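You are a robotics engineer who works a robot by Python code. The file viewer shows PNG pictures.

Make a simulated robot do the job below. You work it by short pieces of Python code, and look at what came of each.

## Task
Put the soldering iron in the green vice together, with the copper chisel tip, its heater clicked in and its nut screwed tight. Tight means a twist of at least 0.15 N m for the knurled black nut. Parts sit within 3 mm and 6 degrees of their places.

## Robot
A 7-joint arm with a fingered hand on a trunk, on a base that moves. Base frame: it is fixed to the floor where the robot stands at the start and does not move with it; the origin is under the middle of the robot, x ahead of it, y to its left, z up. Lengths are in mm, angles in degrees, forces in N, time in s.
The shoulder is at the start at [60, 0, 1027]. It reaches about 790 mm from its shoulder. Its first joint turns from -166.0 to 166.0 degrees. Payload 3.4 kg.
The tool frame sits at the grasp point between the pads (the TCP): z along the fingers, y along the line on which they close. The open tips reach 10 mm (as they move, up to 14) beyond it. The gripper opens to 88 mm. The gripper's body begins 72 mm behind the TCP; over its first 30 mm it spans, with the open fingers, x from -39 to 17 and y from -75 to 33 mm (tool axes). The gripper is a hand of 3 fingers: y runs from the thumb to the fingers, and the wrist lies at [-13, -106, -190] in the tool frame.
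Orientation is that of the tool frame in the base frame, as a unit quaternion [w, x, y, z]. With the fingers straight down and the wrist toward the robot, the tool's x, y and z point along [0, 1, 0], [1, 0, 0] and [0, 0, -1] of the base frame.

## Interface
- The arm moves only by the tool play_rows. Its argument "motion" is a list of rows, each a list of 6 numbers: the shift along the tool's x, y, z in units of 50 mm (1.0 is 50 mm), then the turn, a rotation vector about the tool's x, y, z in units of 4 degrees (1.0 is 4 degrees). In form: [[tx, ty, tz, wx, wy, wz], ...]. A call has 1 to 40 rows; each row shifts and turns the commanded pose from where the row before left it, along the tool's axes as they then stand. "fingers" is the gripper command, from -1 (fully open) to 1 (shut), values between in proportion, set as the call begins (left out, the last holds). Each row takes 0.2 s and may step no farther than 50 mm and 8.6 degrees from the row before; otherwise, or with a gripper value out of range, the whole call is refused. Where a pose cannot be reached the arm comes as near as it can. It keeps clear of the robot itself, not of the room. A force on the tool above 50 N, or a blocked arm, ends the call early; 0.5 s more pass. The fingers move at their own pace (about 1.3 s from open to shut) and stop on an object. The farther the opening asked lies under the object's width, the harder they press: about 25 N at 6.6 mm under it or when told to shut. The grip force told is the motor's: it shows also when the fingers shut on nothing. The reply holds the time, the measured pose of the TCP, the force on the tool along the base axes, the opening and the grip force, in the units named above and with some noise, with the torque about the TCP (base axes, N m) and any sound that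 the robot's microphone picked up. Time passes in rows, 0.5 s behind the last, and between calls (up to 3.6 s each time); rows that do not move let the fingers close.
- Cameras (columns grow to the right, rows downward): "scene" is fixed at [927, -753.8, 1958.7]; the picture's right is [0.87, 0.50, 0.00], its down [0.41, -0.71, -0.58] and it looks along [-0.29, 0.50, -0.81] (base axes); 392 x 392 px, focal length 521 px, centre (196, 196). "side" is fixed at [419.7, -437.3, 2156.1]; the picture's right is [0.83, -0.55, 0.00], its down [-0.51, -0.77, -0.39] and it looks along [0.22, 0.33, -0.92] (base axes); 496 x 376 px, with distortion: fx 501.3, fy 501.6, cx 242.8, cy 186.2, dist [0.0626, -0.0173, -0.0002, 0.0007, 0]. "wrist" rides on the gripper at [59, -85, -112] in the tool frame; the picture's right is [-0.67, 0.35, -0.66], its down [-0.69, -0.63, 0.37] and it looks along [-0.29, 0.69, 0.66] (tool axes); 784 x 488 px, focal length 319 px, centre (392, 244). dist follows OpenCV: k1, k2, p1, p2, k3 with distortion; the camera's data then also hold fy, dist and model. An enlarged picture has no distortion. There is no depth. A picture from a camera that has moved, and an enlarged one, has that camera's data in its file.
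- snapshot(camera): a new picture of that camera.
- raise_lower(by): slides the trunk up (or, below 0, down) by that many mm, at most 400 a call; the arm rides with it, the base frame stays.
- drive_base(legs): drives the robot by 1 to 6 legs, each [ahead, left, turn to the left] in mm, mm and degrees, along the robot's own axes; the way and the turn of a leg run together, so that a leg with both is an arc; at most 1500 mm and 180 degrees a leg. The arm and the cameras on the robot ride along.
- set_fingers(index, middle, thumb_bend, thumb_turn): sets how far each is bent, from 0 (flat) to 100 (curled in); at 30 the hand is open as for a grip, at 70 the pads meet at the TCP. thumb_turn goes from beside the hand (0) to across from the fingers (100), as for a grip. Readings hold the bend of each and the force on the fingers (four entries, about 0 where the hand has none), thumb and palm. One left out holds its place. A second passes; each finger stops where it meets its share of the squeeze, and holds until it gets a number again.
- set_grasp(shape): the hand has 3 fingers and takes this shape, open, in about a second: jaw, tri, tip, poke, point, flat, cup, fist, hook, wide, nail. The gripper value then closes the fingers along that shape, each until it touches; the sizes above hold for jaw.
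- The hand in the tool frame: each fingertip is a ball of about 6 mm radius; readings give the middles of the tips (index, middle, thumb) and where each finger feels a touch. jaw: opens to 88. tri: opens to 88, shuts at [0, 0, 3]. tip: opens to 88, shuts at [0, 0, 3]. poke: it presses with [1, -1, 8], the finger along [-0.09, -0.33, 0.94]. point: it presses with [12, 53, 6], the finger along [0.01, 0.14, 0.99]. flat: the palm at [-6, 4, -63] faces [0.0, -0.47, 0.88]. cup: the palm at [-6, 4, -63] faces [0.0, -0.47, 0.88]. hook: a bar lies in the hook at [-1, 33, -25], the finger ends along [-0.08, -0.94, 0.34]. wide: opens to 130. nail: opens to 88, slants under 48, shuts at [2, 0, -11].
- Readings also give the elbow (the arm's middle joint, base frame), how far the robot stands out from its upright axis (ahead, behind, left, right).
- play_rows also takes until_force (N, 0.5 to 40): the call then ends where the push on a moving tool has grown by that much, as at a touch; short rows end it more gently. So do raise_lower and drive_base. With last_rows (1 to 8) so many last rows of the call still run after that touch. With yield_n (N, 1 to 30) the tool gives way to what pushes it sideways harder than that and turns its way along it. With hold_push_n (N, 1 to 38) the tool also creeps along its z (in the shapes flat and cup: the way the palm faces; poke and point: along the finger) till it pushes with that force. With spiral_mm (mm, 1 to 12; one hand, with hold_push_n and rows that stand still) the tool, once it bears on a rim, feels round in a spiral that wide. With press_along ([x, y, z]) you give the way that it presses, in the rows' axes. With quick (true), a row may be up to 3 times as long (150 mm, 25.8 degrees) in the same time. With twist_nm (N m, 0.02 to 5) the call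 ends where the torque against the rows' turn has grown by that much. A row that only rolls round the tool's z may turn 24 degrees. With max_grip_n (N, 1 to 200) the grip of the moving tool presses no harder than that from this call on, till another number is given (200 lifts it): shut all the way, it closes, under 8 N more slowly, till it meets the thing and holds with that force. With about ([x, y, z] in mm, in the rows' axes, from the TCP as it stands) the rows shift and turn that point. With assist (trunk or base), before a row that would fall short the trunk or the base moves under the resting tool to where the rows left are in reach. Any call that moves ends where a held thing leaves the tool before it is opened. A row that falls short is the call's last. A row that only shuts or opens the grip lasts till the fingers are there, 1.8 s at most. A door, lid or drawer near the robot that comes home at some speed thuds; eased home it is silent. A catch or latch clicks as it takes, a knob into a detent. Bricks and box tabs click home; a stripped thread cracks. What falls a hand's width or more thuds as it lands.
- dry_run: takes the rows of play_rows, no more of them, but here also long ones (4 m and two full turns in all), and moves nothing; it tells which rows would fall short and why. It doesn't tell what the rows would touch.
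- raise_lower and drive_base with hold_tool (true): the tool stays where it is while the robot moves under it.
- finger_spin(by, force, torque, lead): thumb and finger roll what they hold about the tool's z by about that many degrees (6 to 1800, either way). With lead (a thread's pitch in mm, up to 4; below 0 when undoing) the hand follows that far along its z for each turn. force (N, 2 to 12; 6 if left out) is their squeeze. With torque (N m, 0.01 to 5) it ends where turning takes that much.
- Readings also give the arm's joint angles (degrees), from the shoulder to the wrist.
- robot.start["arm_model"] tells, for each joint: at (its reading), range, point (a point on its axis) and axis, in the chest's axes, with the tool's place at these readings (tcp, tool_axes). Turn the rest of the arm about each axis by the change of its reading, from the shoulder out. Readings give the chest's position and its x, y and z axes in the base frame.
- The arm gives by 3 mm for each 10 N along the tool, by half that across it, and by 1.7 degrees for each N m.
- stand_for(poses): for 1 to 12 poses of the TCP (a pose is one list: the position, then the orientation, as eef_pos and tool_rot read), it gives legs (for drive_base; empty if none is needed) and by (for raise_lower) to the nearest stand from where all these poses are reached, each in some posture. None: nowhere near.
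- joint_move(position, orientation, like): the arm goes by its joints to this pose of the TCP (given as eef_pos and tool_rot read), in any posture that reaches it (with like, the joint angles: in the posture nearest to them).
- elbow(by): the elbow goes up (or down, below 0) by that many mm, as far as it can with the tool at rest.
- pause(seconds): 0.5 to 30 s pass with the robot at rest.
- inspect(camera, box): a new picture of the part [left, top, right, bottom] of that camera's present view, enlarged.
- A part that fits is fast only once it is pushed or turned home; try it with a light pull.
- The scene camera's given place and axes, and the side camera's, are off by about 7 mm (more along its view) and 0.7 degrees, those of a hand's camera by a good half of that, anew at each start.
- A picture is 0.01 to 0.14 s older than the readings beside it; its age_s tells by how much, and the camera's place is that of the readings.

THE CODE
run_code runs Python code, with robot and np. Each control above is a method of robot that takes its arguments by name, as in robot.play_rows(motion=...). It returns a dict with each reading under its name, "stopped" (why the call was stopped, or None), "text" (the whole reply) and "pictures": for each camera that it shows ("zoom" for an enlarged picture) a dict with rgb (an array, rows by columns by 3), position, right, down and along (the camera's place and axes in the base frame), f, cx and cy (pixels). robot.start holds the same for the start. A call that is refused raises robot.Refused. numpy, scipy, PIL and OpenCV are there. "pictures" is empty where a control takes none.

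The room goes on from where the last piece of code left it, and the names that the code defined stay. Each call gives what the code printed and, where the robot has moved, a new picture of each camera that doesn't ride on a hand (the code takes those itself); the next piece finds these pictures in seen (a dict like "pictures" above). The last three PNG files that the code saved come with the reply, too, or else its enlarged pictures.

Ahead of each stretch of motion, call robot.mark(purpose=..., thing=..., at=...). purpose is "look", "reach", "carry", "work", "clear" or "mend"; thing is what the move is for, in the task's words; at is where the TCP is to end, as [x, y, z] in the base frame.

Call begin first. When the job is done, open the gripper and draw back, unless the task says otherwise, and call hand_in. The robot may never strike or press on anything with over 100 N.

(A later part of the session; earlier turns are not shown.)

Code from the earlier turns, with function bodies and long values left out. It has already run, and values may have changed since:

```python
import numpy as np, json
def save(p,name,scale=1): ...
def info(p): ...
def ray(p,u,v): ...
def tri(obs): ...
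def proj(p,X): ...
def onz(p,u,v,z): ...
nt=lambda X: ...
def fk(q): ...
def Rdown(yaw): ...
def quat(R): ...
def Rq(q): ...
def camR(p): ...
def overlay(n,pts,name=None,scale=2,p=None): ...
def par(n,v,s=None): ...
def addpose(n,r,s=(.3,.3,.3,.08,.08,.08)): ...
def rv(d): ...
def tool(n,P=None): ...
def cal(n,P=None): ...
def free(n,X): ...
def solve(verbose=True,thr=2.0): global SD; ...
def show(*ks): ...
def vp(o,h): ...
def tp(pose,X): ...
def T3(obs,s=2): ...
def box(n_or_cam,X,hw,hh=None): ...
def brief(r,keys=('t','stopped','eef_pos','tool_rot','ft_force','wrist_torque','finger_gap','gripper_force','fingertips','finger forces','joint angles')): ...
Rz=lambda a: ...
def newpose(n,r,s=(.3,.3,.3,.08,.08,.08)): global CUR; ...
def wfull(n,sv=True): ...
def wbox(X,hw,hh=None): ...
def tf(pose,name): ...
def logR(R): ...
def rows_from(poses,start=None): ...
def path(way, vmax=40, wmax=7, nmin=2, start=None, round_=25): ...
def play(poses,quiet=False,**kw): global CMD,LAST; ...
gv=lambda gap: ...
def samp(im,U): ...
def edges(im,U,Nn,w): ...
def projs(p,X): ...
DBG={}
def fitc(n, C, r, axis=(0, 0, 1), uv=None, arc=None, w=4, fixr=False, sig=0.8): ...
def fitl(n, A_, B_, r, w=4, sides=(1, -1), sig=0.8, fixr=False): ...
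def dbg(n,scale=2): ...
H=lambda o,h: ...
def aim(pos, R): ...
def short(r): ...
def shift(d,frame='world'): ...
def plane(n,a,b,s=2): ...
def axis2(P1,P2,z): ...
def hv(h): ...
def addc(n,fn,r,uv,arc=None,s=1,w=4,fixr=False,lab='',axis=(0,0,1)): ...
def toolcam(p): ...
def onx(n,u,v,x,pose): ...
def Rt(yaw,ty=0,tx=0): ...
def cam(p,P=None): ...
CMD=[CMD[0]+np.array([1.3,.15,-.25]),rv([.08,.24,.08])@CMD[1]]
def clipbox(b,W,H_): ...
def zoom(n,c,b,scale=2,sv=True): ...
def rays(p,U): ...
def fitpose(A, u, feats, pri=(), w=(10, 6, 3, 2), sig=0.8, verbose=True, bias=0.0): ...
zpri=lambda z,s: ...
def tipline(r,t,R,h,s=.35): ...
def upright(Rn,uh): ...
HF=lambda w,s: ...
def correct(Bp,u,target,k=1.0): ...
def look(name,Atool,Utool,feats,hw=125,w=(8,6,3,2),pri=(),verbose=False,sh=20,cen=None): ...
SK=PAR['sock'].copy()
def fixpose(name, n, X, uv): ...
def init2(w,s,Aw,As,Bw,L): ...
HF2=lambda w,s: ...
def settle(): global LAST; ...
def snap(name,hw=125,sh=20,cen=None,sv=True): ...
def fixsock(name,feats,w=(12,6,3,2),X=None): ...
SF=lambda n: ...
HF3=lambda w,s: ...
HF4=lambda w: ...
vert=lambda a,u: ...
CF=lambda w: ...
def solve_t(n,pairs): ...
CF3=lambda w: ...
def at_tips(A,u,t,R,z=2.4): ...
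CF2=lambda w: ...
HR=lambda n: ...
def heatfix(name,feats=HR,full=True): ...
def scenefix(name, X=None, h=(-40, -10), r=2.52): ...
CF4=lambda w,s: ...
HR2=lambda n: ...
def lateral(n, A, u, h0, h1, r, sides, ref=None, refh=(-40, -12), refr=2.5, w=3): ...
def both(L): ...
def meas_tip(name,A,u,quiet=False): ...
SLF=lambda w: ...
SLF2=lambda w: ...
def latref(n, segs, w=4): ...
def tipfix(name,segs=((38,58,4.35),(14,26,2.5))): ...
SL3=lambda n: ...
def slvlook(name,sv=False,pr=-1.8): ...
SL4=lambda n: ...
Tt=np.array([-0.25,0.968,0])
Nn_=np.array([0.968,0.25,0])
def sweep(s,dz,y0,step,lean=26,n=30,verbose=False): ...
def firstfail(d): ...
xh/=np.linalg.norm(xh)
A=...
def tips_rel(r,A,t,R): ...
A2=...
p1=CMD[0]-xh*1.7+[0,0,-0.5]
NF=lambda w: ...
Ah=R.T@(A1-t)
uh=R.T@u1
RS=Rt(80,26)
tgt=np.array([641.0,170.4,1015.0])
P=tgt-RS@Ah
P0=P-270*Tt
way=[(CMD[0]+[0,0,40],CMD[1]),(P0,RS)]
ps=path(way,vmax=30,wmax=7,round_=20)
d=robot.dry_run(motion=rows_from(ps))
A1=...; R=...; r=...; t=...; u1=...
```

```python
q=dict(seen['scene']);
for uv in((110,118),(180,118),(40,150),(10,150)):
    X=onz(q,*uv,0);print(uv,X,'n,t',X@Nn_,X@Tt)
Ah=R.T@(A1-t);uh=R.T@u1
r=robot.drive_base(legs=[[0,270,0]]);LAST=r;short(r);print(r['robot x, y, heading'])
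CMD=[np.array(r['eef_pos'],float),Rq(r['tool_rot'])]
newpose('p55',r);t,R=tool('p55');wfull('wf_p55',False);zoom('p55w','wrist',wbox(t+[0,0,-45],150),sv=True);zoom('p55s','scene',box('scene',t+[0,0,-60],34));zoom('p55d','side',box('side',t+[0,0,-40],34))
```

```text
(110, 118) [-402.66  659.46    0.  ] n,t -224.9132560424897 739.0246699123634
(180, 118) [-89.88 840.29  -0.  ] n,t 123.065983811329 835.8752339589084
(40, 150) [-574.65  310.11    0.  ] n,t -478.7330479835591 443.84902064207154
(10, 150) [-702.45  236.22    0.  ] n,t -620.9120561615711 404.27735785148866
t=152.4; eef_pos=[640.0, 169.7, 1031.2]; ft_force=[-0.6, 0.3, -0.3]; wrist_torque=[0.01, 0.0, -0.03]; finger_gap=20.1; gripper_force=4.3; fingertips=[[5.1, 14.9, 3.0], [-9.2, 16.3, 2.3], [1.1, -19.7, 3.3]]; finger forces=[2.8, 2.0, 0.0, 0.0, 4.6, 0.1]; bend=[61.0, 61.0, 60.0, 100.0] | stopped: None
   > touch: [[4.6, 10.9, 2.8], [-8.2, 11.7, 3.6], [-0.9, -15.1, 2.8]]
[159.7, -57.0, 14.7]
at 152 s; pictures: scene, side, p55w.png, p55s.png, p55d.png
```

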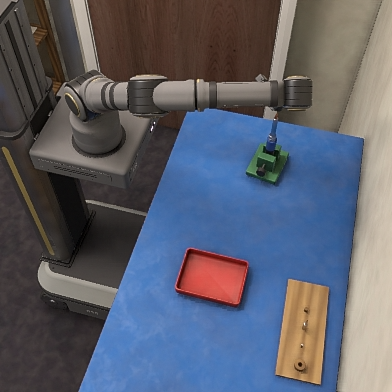

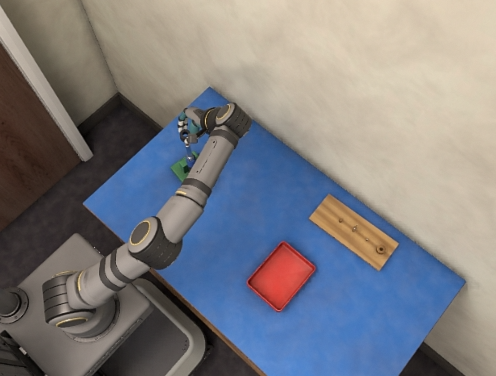

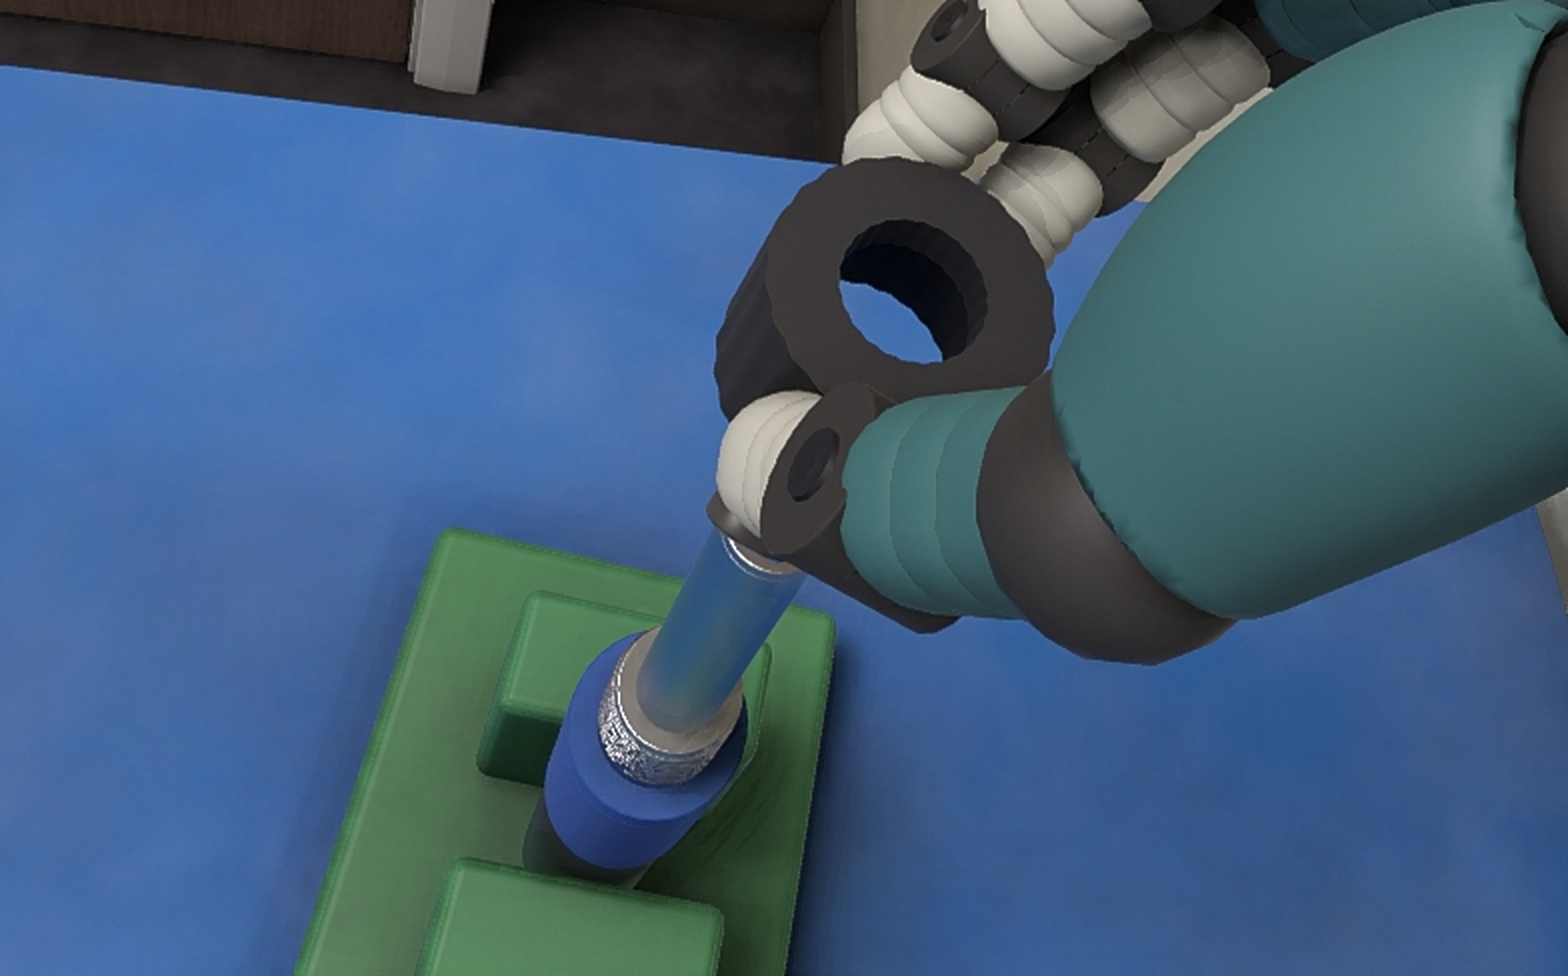

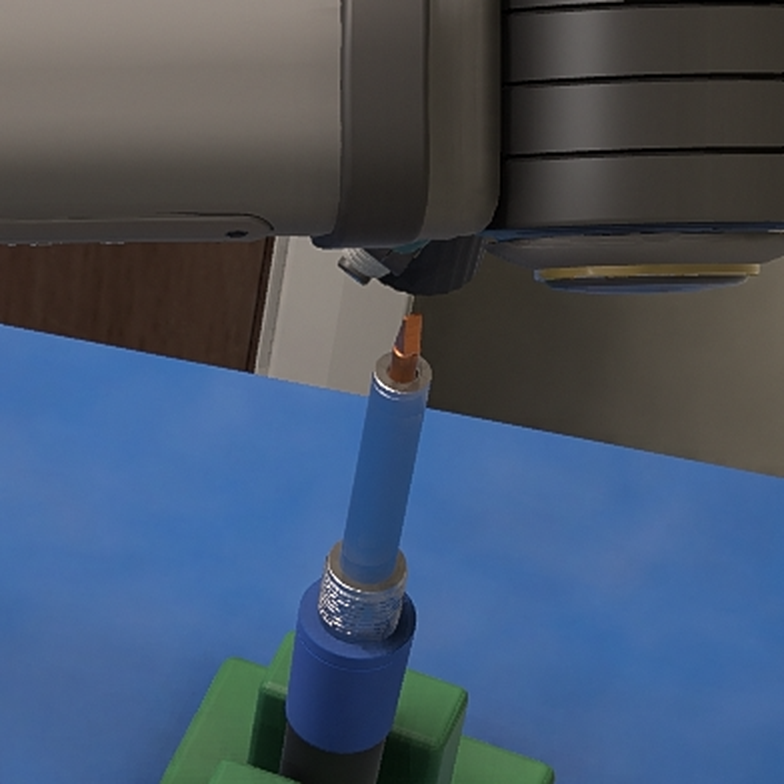

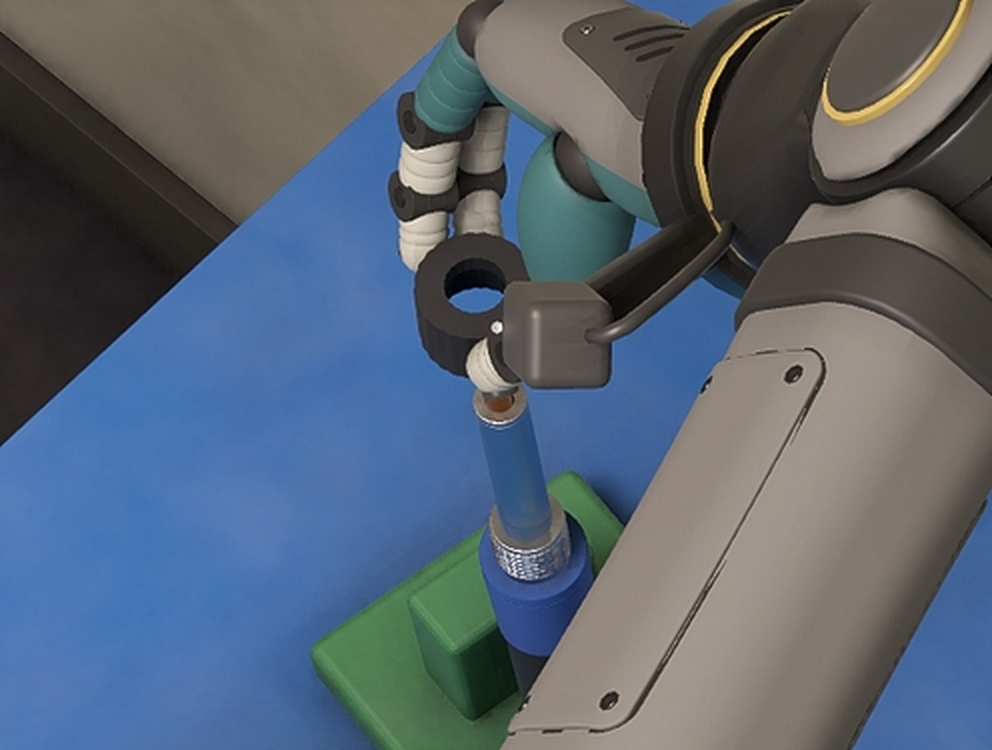

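```python
print(LAST['text'])
IF=lambda w:[('cyl',w,14,52,6.5,(1,-1)),('cir',w,1.3,9.25,[(190,235),(350,30)]),('cyl',w,-40,-26,13.4,(1,-1)),('cir',w,65.2,6.5,[(70,160)])]
B,ub=fitpose(SK+[-4,0,0],[0,0,1],IF('p55w')[:3],pri=[vert,zpri(SK[2],.7)],w=(20,12,6,3,2));print('iron in wrist frame',B-SK)
NF=lambda w:[('cir',w,19.3,14.1,[(195,250),(320,30)]),('cir',w,19.3,7.2,[(30,190)]),('cir',w,0,14.1,[(150,175)])]
t,R=tool('p55');A1,u1=fitpose(t+R@Ah,R@uh,NF('p55w'),pri=[],w=(10,5,3));print(R.T@(A1-t),u1*57.3,'nut rel iron',A1-B);dbg('p55w')
# fixed cameras
Bd,_=fitpose(SK,[0,0,1],[('cyl','p55d',12,55,6.5,(1,-1)),('cyl','p55s',12,55,6.5,(1,-1))],pri=[vert,zpri(SK[2],.1)],w=(12,6,3));print('iron fixed cams',Bd-SK)
Ad,ud=fitpose(A1-B+Bd,u1,[('cir','p55d',19.3,7.2,[(20,160)]),('cir','p55d',19.3,14.1,[(180,230),(280,330)]),('cir','p55d',0,14.1,[(120,170)]),('cir','p55s',0,14.1,[(20,110)])],pri=[lambda a,u:(u-u1)[:2]/.02,zpri((A1-B+Bd)[2],1)],w=(12,6,3));print('nut rel iron, fixed cams',Ad-Bd,ud*57.3);dbg('p55d');dbg('p55s')
```

```text
t: 152.4
eef_pos: [640.0, 169.7, 1031.2]
tool_rot: [-0.222, 0.087, 0.971, 0.02]
ft_force: [-0.6, 0.3, -0.3]
wrist_torque: [0.01, 0.0, -0.03]
finger_gap: 20.1
gripper_force: 4.3
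shape: jaw
bend: [61.0, 61.0, 60.0, 100.0]
finger forces: [2.8, 2.0, 0.0, 0.0, 4.6, 0.1]
fingertips: [[5.1, 14.9, 3.0], [-9.2, 16.3, 2.3], [1.1, -19.7, 3.3]]
touch: [[4.6, 10.9, 2.8], [-8.2, 11.7, 3.6], [-0.9, -15.1, 2.8]]
joint angles: [33.8, 54.8, 65.2, 57.1, -4.7, 83.6, -42.5]
elbow: [433.6, -89.4, 1167.1]
trunk travel left (down, up): [-501.0, 89.0]
robot x, y, heading: [159.7, -57.0, 14.7]
stands out: [610.0, 269.0, 274.0, 265.0]
chest position: [157.3, -58.0, 1028.5]
chest axes: [[0.9676, 0.2525, -0.0001], [-0.2525, 0.9676, 0.0003], [0.0001, -0.0003, 1.0]]
    ('cyl', 'p55w', 14, 52) 1 med -0.14 mad 0.16
    ('cyl', 'p55w', 14, 52) -1 med -0.13 mad 0.07
    ('cir', 'p55w', 1.3, 9.25) 0 med -0.11 mad 0.20
    ('cyl', 'p55w', -40, -26) 1 med 0.30 mad 0.28
    ('cyl', 'p55w', -40, -26) -1 med -0.47 mad 1.12
   sd [0.09 0.4  1.24 0.03 0.08]
iron in wrist frame [ 0.22  0.37 -0.82]
    ('cir', 'p55w', 19.3, 14.1) 0 med 0.10 mad 0.41
    ('cir', 'p55w', 19.3, 7.2) 0 med -0.01 mad 0.16
    ('cir', 'p55w', 0, 14.1) 0 med -0.12 mad 0.56
   sd [0.24 0.54 0.52 0.93 0.68]
[-6.97 -0.26 14.32] [ 2.92 -1.33 57.21] nut rel iron [ -1.19  -1.33 104.36]
    ('cyl', 'p55d', 12, 55) 1 med -0.26 mad 0.08
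    ('cyl', 'p55d', 12, 55) -1 med -0.25 mad 0.07
    ('cyl', 'p55s', 12, 55) 1 med -0.15 mad 0.09
    ('cyl', 'p55s', 12, 55) -1 med -0.20 mad 0.09
   sd [0.05 0.14 0.1  0.03 0.03]
iron fixed cams [ 0.12 -0.22  0.  ]
    ('cir', 'p55d', 19.3, 7.2) 0 med -0.03 mad 0.06
    ('cir', 'p55d', 19.3, 14.1) 0 med -0.22 mad 0.14
    ('cir', 'p55d', 0, 14.1) 0 med -0.25 mad 0.14
    ('cir', 'p55s', 0, 14.1) 0 med -0.06 mad 0.23
   sd [0.18 0.54 0.35 1.2  0.63]
nut rel iron, fixed cams [ -1.32  -1.46 105.07] [ 2.69 -0.67 57.23]
at 152 s; pictures: p55w_f.png, p55d_f.png, p55s_f.png
```

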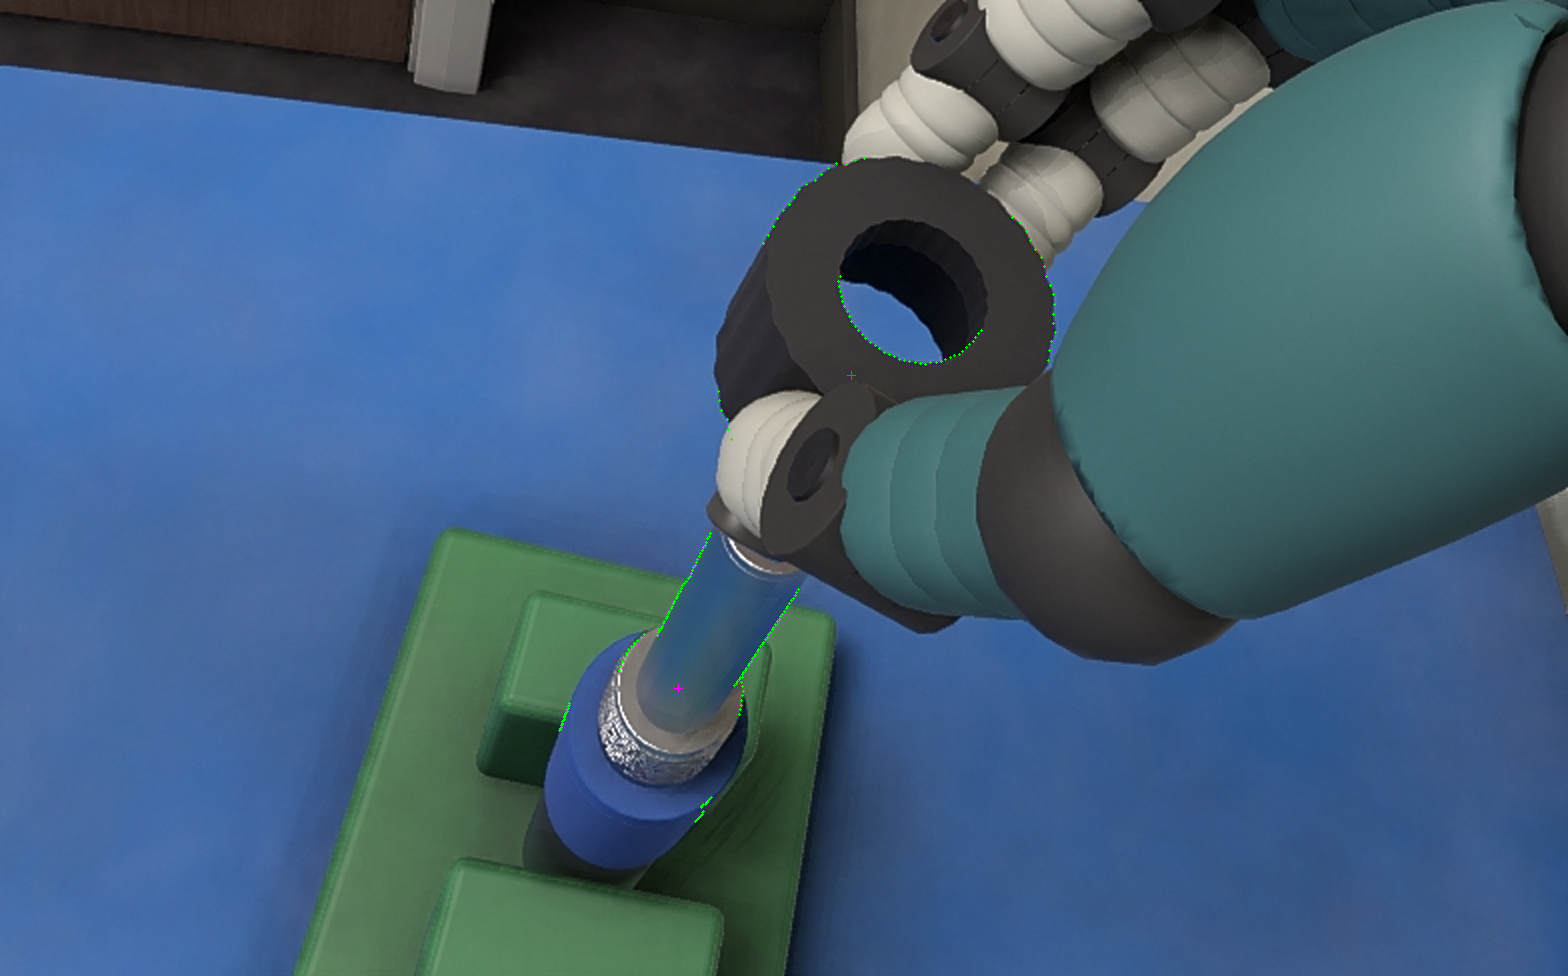

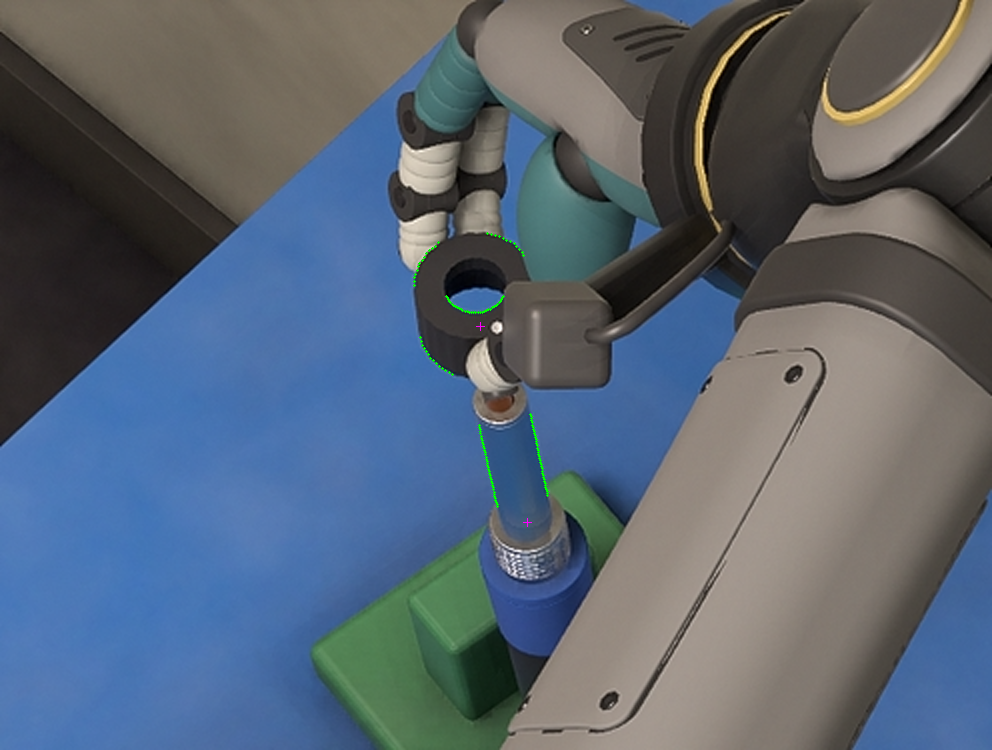

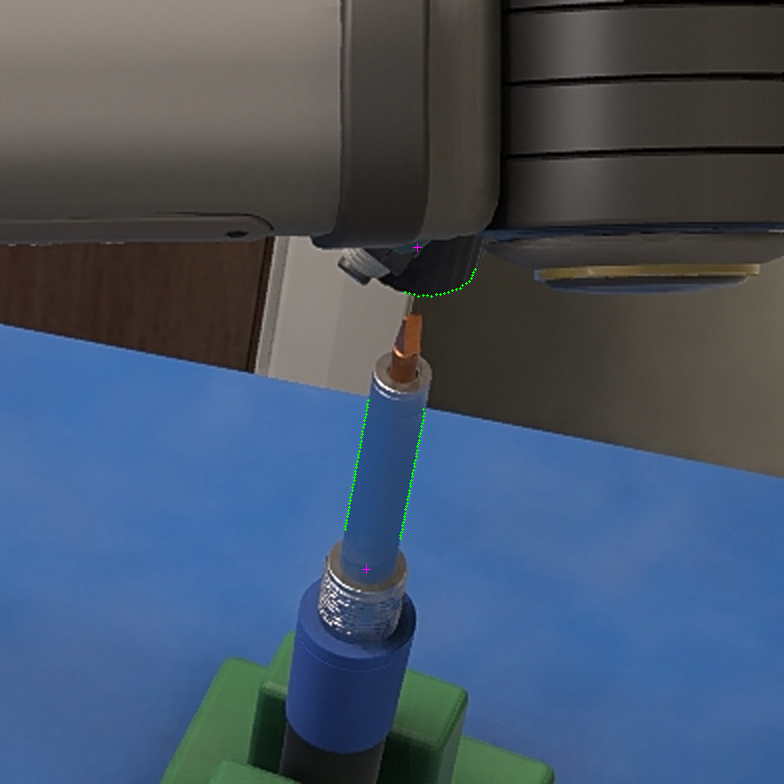

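```python
rel=np.array([-1.25,-1.4,104.6]);un=np.array([2.85,-1.05,57.2]);un/=np.linalg.norm(un)
Ah=R.T@(A1-t);uh=R.T@un
Q=upright(np.eye(3),un);R2=Q@CMD[1]
Anow=SK+rel;off=CMD[0]-Anow   # TCP from the nut's bottom
def nutpose(h,dx=0,dy=0): return (SK+[dx,dy,h]+Q@off,R2)
ps=path([nutpose(88),nutpose(55)],vmax=8,round_=5)
d=robot.dry_run(motion=rows_from(ps));print(len(ps),d['text'])
r=play(ps,quiet=True);short(r)
def nutlook(name,sv=True,hw=150):
    newpose(name,LAST);t,R=tool(name);wfull('wf_'+name,False)
    zoom(name+'w','wrist',wbox(t+[0,0,-20],hw),sv=sv);zoom(name+'s','scene',box('scene',t+[0,0,-30],28),sv=sv);zoom(name+'d','side',box('side',t+[0,0,-20],28),sv=sv);return t,R
t,R=nutlook('p56')
```

```text
9 every row is in reach
fingertips at the last pose, as now bent (base frame): [[638.0, 188.0, 980.0], [651.0, 186.0, 975.0], [636.0, 154.0, 979.0]]
  err to aim [ 0.09  0.43 -0.28] [-0.01 -0.12  0.18]
t=154.5; eef_pos=[640.6, 171.8, 981.3]; ft_force=[-0.8, -0.3, -1.7]; wrist_torque=[0.0, -0.02, -0.01]; finger_gap=20.8; gripper_force=3.8; fingertips=[[5.1, 16.1, 3.3], [-8.9, 16.6, 4.4], [0.6, -18.6, 2.5]]; finger forces=[3.3, 1.8, 0.1, 0.0, 4.8, 0.0]; bend=[61.0, 60.0, 60.0, 100.0] | stopped: None
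   > touch: [[3.8, 11.5, 3.2], [-8.4, 12.3, 3.9], [-1.0, -14.1, 2.2]]
at 154 s; pictures: scene, side, p56w.png, p56s.png, p56d.png
```

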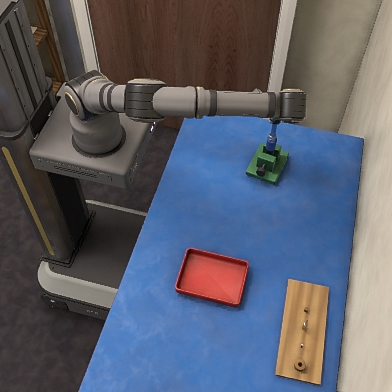

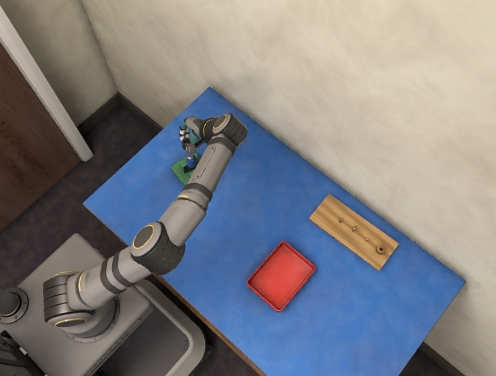

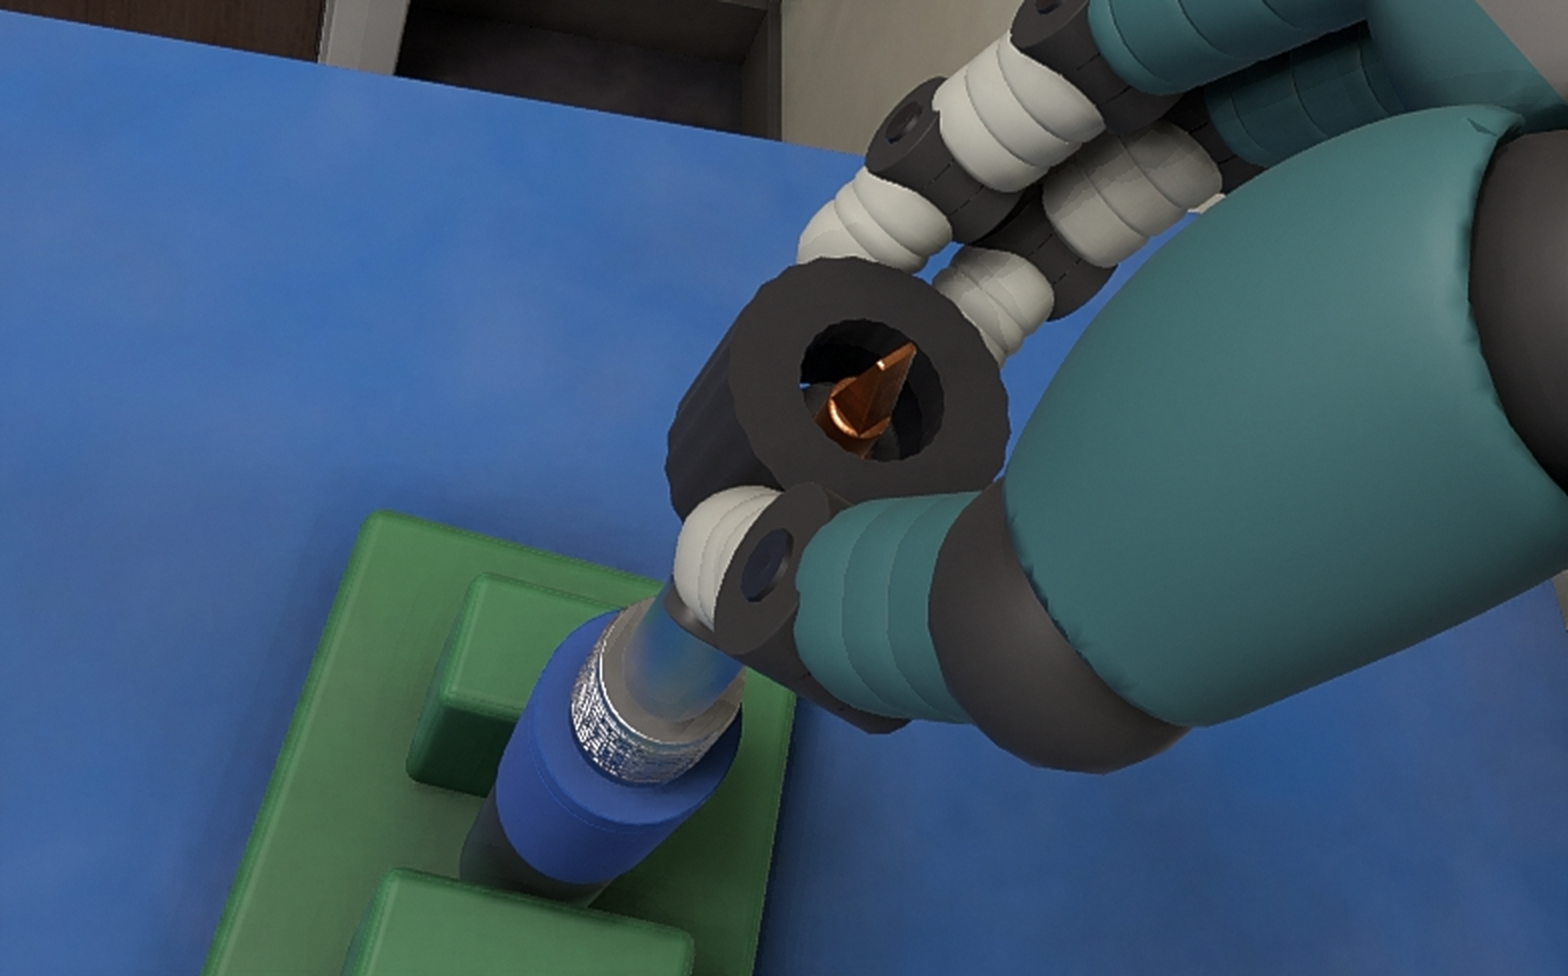

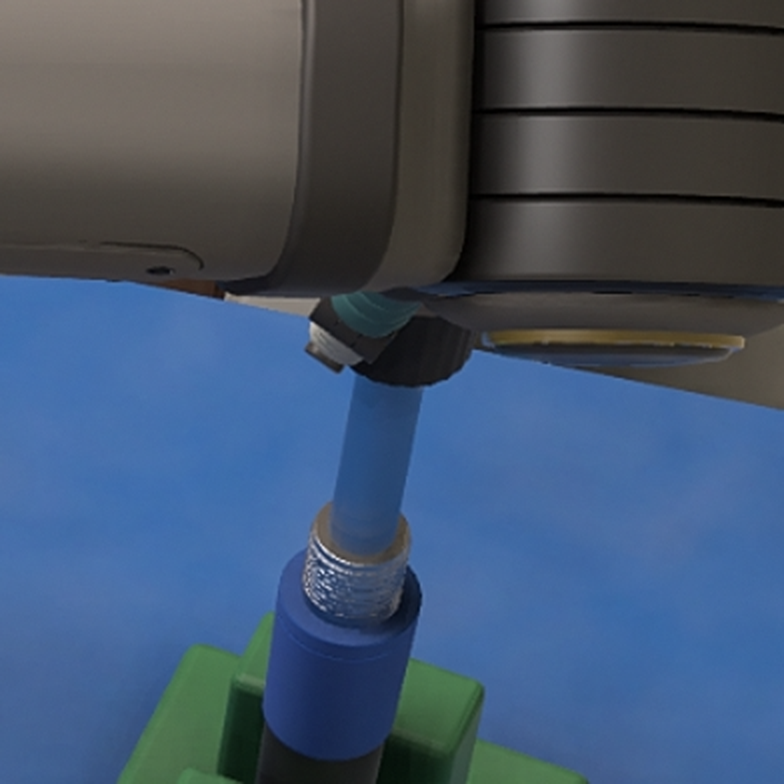

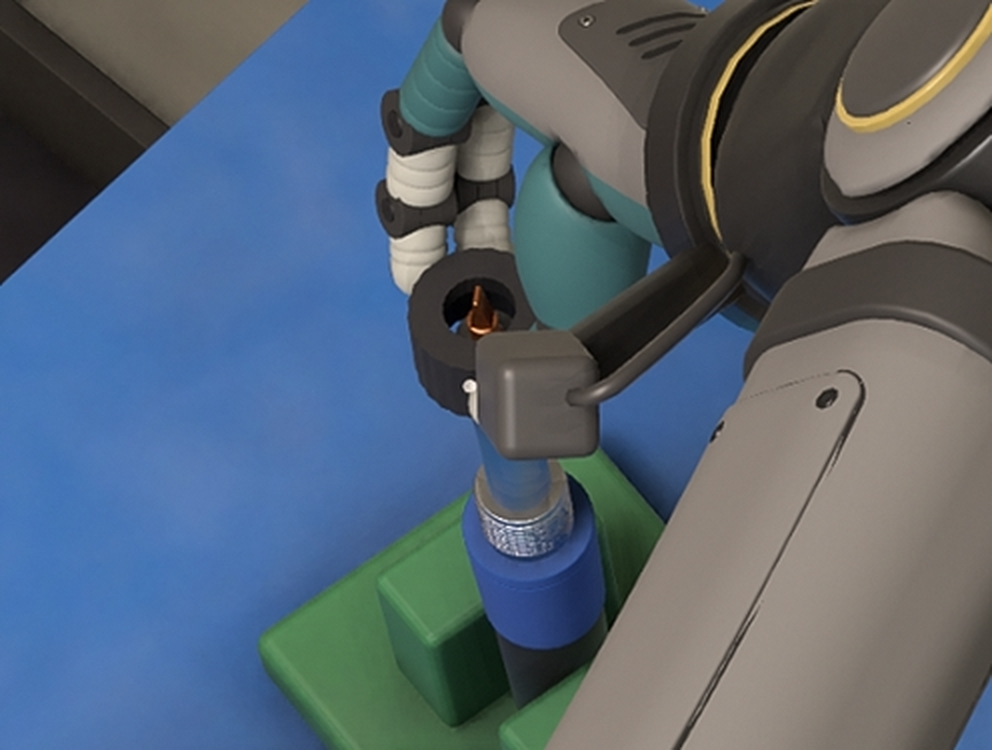

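```python
n='p56'
B,ub=fitpose(SK,[0,0,1],[('cir',n+'w',1.3,9.25,[(200,240),(345,30)]),('cyl',n+'w',-40,-26,13.4,(1,)),('cir',n+'w',-17,13.45,[(205,240),(0,30)]),('cyl',n+'w',12,20,6.5,(1,-1))],pri=[vert,zpri(SK[2],.7)],w=(12,6,3,2));print('iron in wrist frame',B-SK)
NF=lambda w:[('cir',w,19.3,14.1,[(205,240),(350,25)]),('cir',w,19.3,7.2,[(200,360)]),('cir',w,0,14.1,[(150,175)]),('cyl',w,3,16,14.1,(1,))]
A1,u1=fitpose(t+R@Ah,R@uh,NF(n+'w')[:3],pri=[],w=(6,4,3));print(R.T@(A1-t),Ah,u1*57.3,'nut rel iron',A1-B,'lip',A1+15*u1-B);dbg(n+'w')
Bd,_=fitpose(SK,[0,0,1],[('cyl',n+'d',12,20,6.5,(1,-1)),('cyl',n+'d',-36,-24,13.4,(1,-1)),('cyl',n+'s',12,42,6.5,(1,-1))],pri=[vert,zpri(SK[2],.1)],w=(8,5,3));print('iron fixed cams',Bd-SK)
Ad,ud=fitpose(A1-B+Bd,u1,[('cir',n+'d',19.3,14.1,[(170,205),(235,260),(280,310)]),('cir',n+'d',0,14.1,[(110,170)]),('cir',n+'s',0,14.1,[(20,140)])],pri=[lambda a,u:(u-u1)[:2]/.02,zpri((A1-B+Bd)[2],1)],w=(12,6,3));print('nut rel iron, fixed cams',Ad-Bd,ud*57.3,'lip',Ad+15*ud-Bd);dbg(n+'d');dbg(n+'s')
```

```text
('cir', 'p56w', 1.3, 9.25) 0 med -0.43 mad 0.20
    ('cyl', 'p56w', -40, -26) 1 med 0.15 mad 0.30
    ('cir', 'p56w', -17, 13.45) 0 med 0.84 mad 0.08
    ('cyl', 'p56w', 12, 20) 1 med -0.31 mad 0.08
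    ('cyl', 'p56w', 12, 20) -1 med -0.32 mad 0.85
   sd [0.16 0.59 1.27 0.03 0.03]
iron in wrist frame [ 0.25 -1.38  1.98]
    ('cir', 'p56w', 19.3, 14.1) 0 med 0.01 mad 0.36
    ('cir', 'p56w', 19.3, 7.2) 0 med -0.02 mad 0.14
    ('cir', 'p56w', 0, 14.1) 0 med 0.00 mad 0.47
   sd [0.43 0.6  0.8  3.14 0.85]
[-6.55  0.25 14.81] [-6.97 -0.26 14.32] [ 2.96  0.95 57.22] nut rel iron [-0.27  2.83 51.39] lip [ 0.5   3.08 66.37]
    ('cyl', 'p56d', 12, 20) 1 med -0.47 mad 0.10
    ('cyl', 'p56d', 12, 20) -1 med 0.02 mad 0.74
    ('cyl', 'p56d', -36, -24) 1 med 0.40 mad 0.22
    ('cyl', 'p56d', -36, -24) -1 med 0.07 mad 0.19
    ('cyl', 'p56s', 12, 42) 1 med -0.20 mad 0.12
    ('cyl', 'p56s', 12, 42) -1 med -0.22 mad 0.09
   sd [0.05 0.16 0.1  0.03 0.03]
iron fixed cams [ 0.1  -0.15 -0.  ]
    ('cir', 'p56d', 19.3, 14.1) 0 med -0.20 mad 0.16
    ('cir', 'p56d', 0, 14.1) 0 med -0.13 mad 0.16
    ('cir', 'p56s', 0, 14.1) 0 med -0.05 mad 0.22
   sd [0.15 0.37 0.31 1.06 0.9 ]
nut rel iron, fixed cams [-0.54  1.28 55.33] [ 2.65  0.85 57.23] lip [ 0.15  1.5  70.31]
at 154 s; pictures: p56w_f.png, p56d_f.png, p56s_f.png
```

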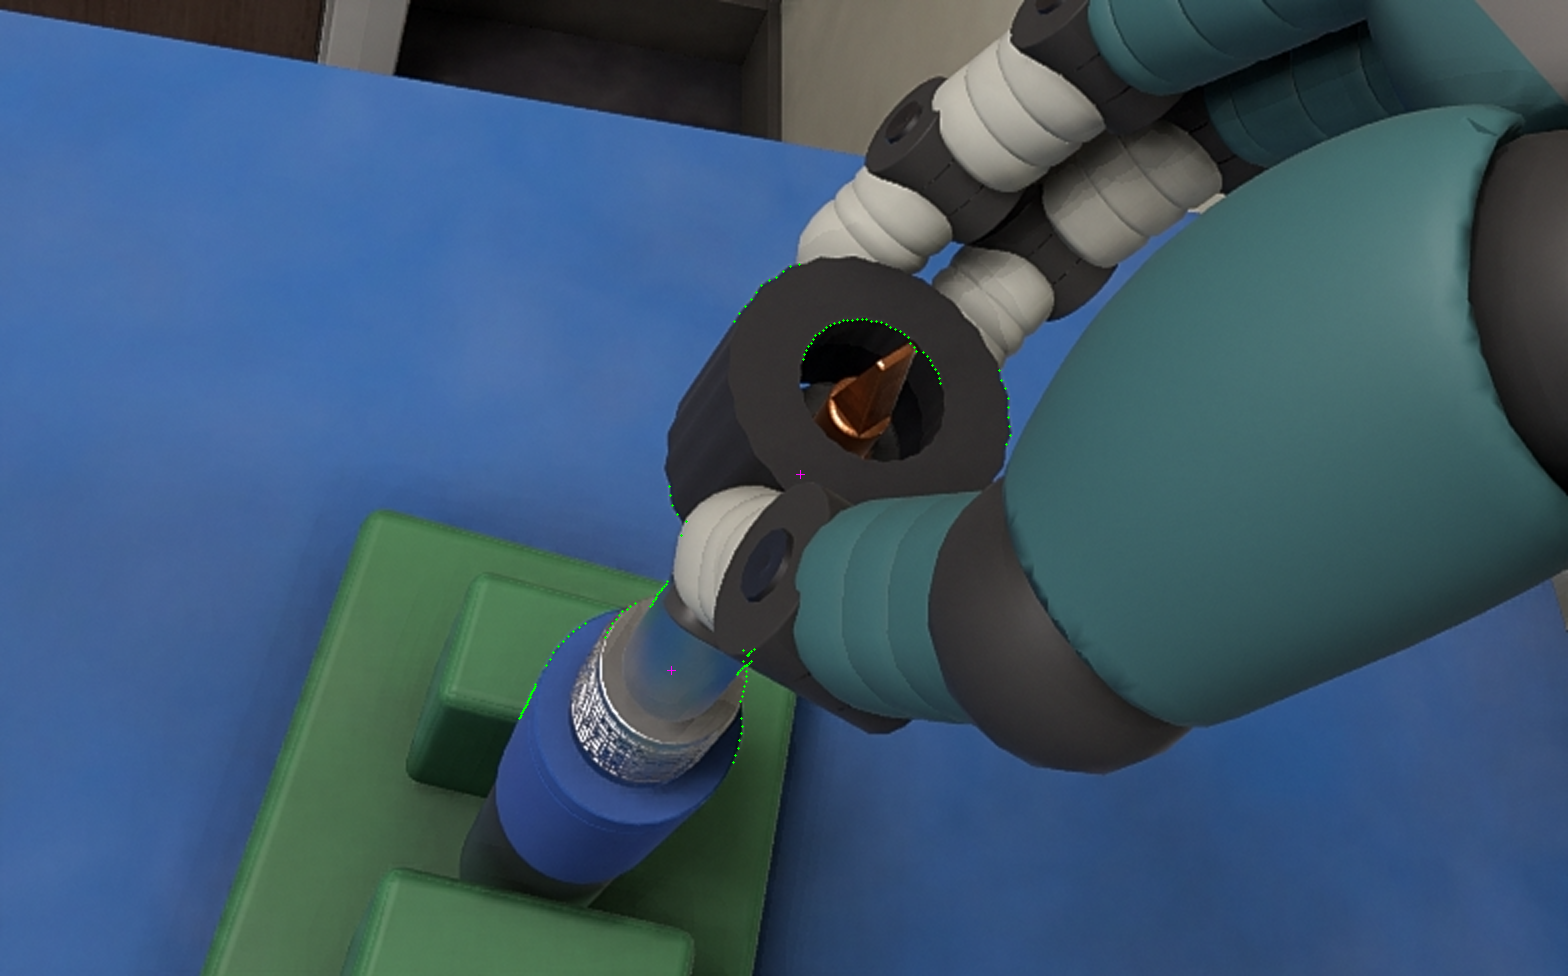

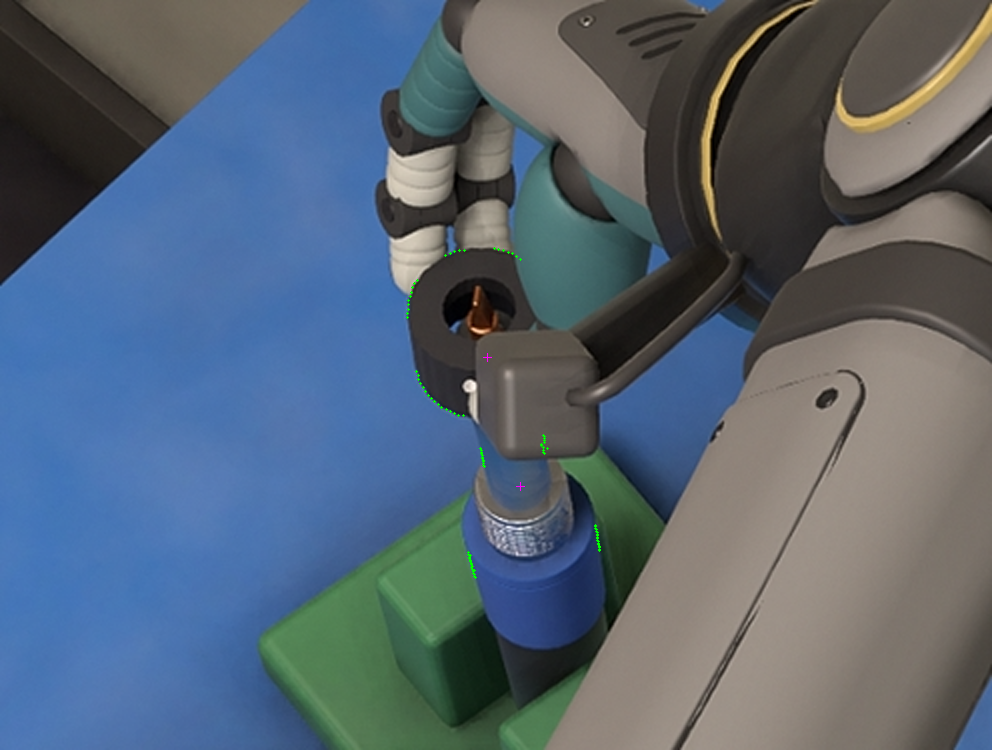

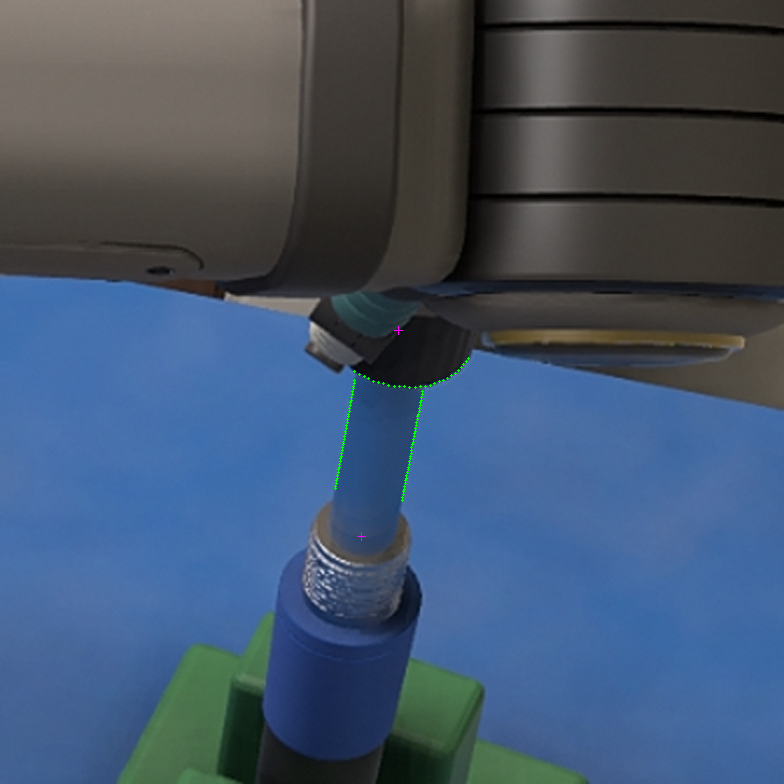

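```python
zoom('q2w','wrist',wbox(t,110),sv=False)
NG=lambda w:[('cir',w,19.3,14.1,[(200,240),(265,285),(350,25)]),('cir',w,19.3,7.2,[(215,290)]),('cir',w,0,14.1,[(152,185)]),('cyl',w,3,16,14.1,(1,))]
for w_,pn in(('p53w','p53'),('p54w','p54'),('q2w','p56')):
    tt,RR=tool(pn);a0=tt+RR@Ah;u0=RR@uh
    best=None
    for sgn in (1,-1):
        F=NG(w_)[:3]+[('cyl',w_,3,16,14.1,(sgn,))]
        p=cal(w_);v=a0-p['position'];v-=u0*(v@u0);v/=np.linalg.norm(v);e=np.cross(u0,v)
        if proj(p,a0+sgn*e*14)[0]<proj(p,a0)[0]: break
    a,uu=fitpose(a0,u0,F,pri=[],w=(12,6,4,3),verbose=False);v=RR.T@uu
    print(w_,'top centre in tool',RR.T@(a+19.3*uu-tt),'lean y %.1f x %.1f'%(np.degrees(np.arctan2(v[0],-v[2])),np.degrees(np.arcsin(v[1]))),'world',uu*57.3)
    dbg(w_)
```

```text
p53w top centre in tool [ 0.98 -0.06 -3.44] lean y 25.2 x 0.2 world [ 0.1  -0.69 57.3 ]
p54w top centre in tool [ 0.66 -0.86 -3.73] lean y 22.4 x -2.3 world [ 2.83 -2.69 57.17]
q2w top centre in tool [ 0.19  0.29 -3.49] lean y 19.8 x 0.1 world [ 2.93  0.13 57.23]
at 154 s; pictures: p53w_f.png, p54w_f.png, q2w_f.png
```

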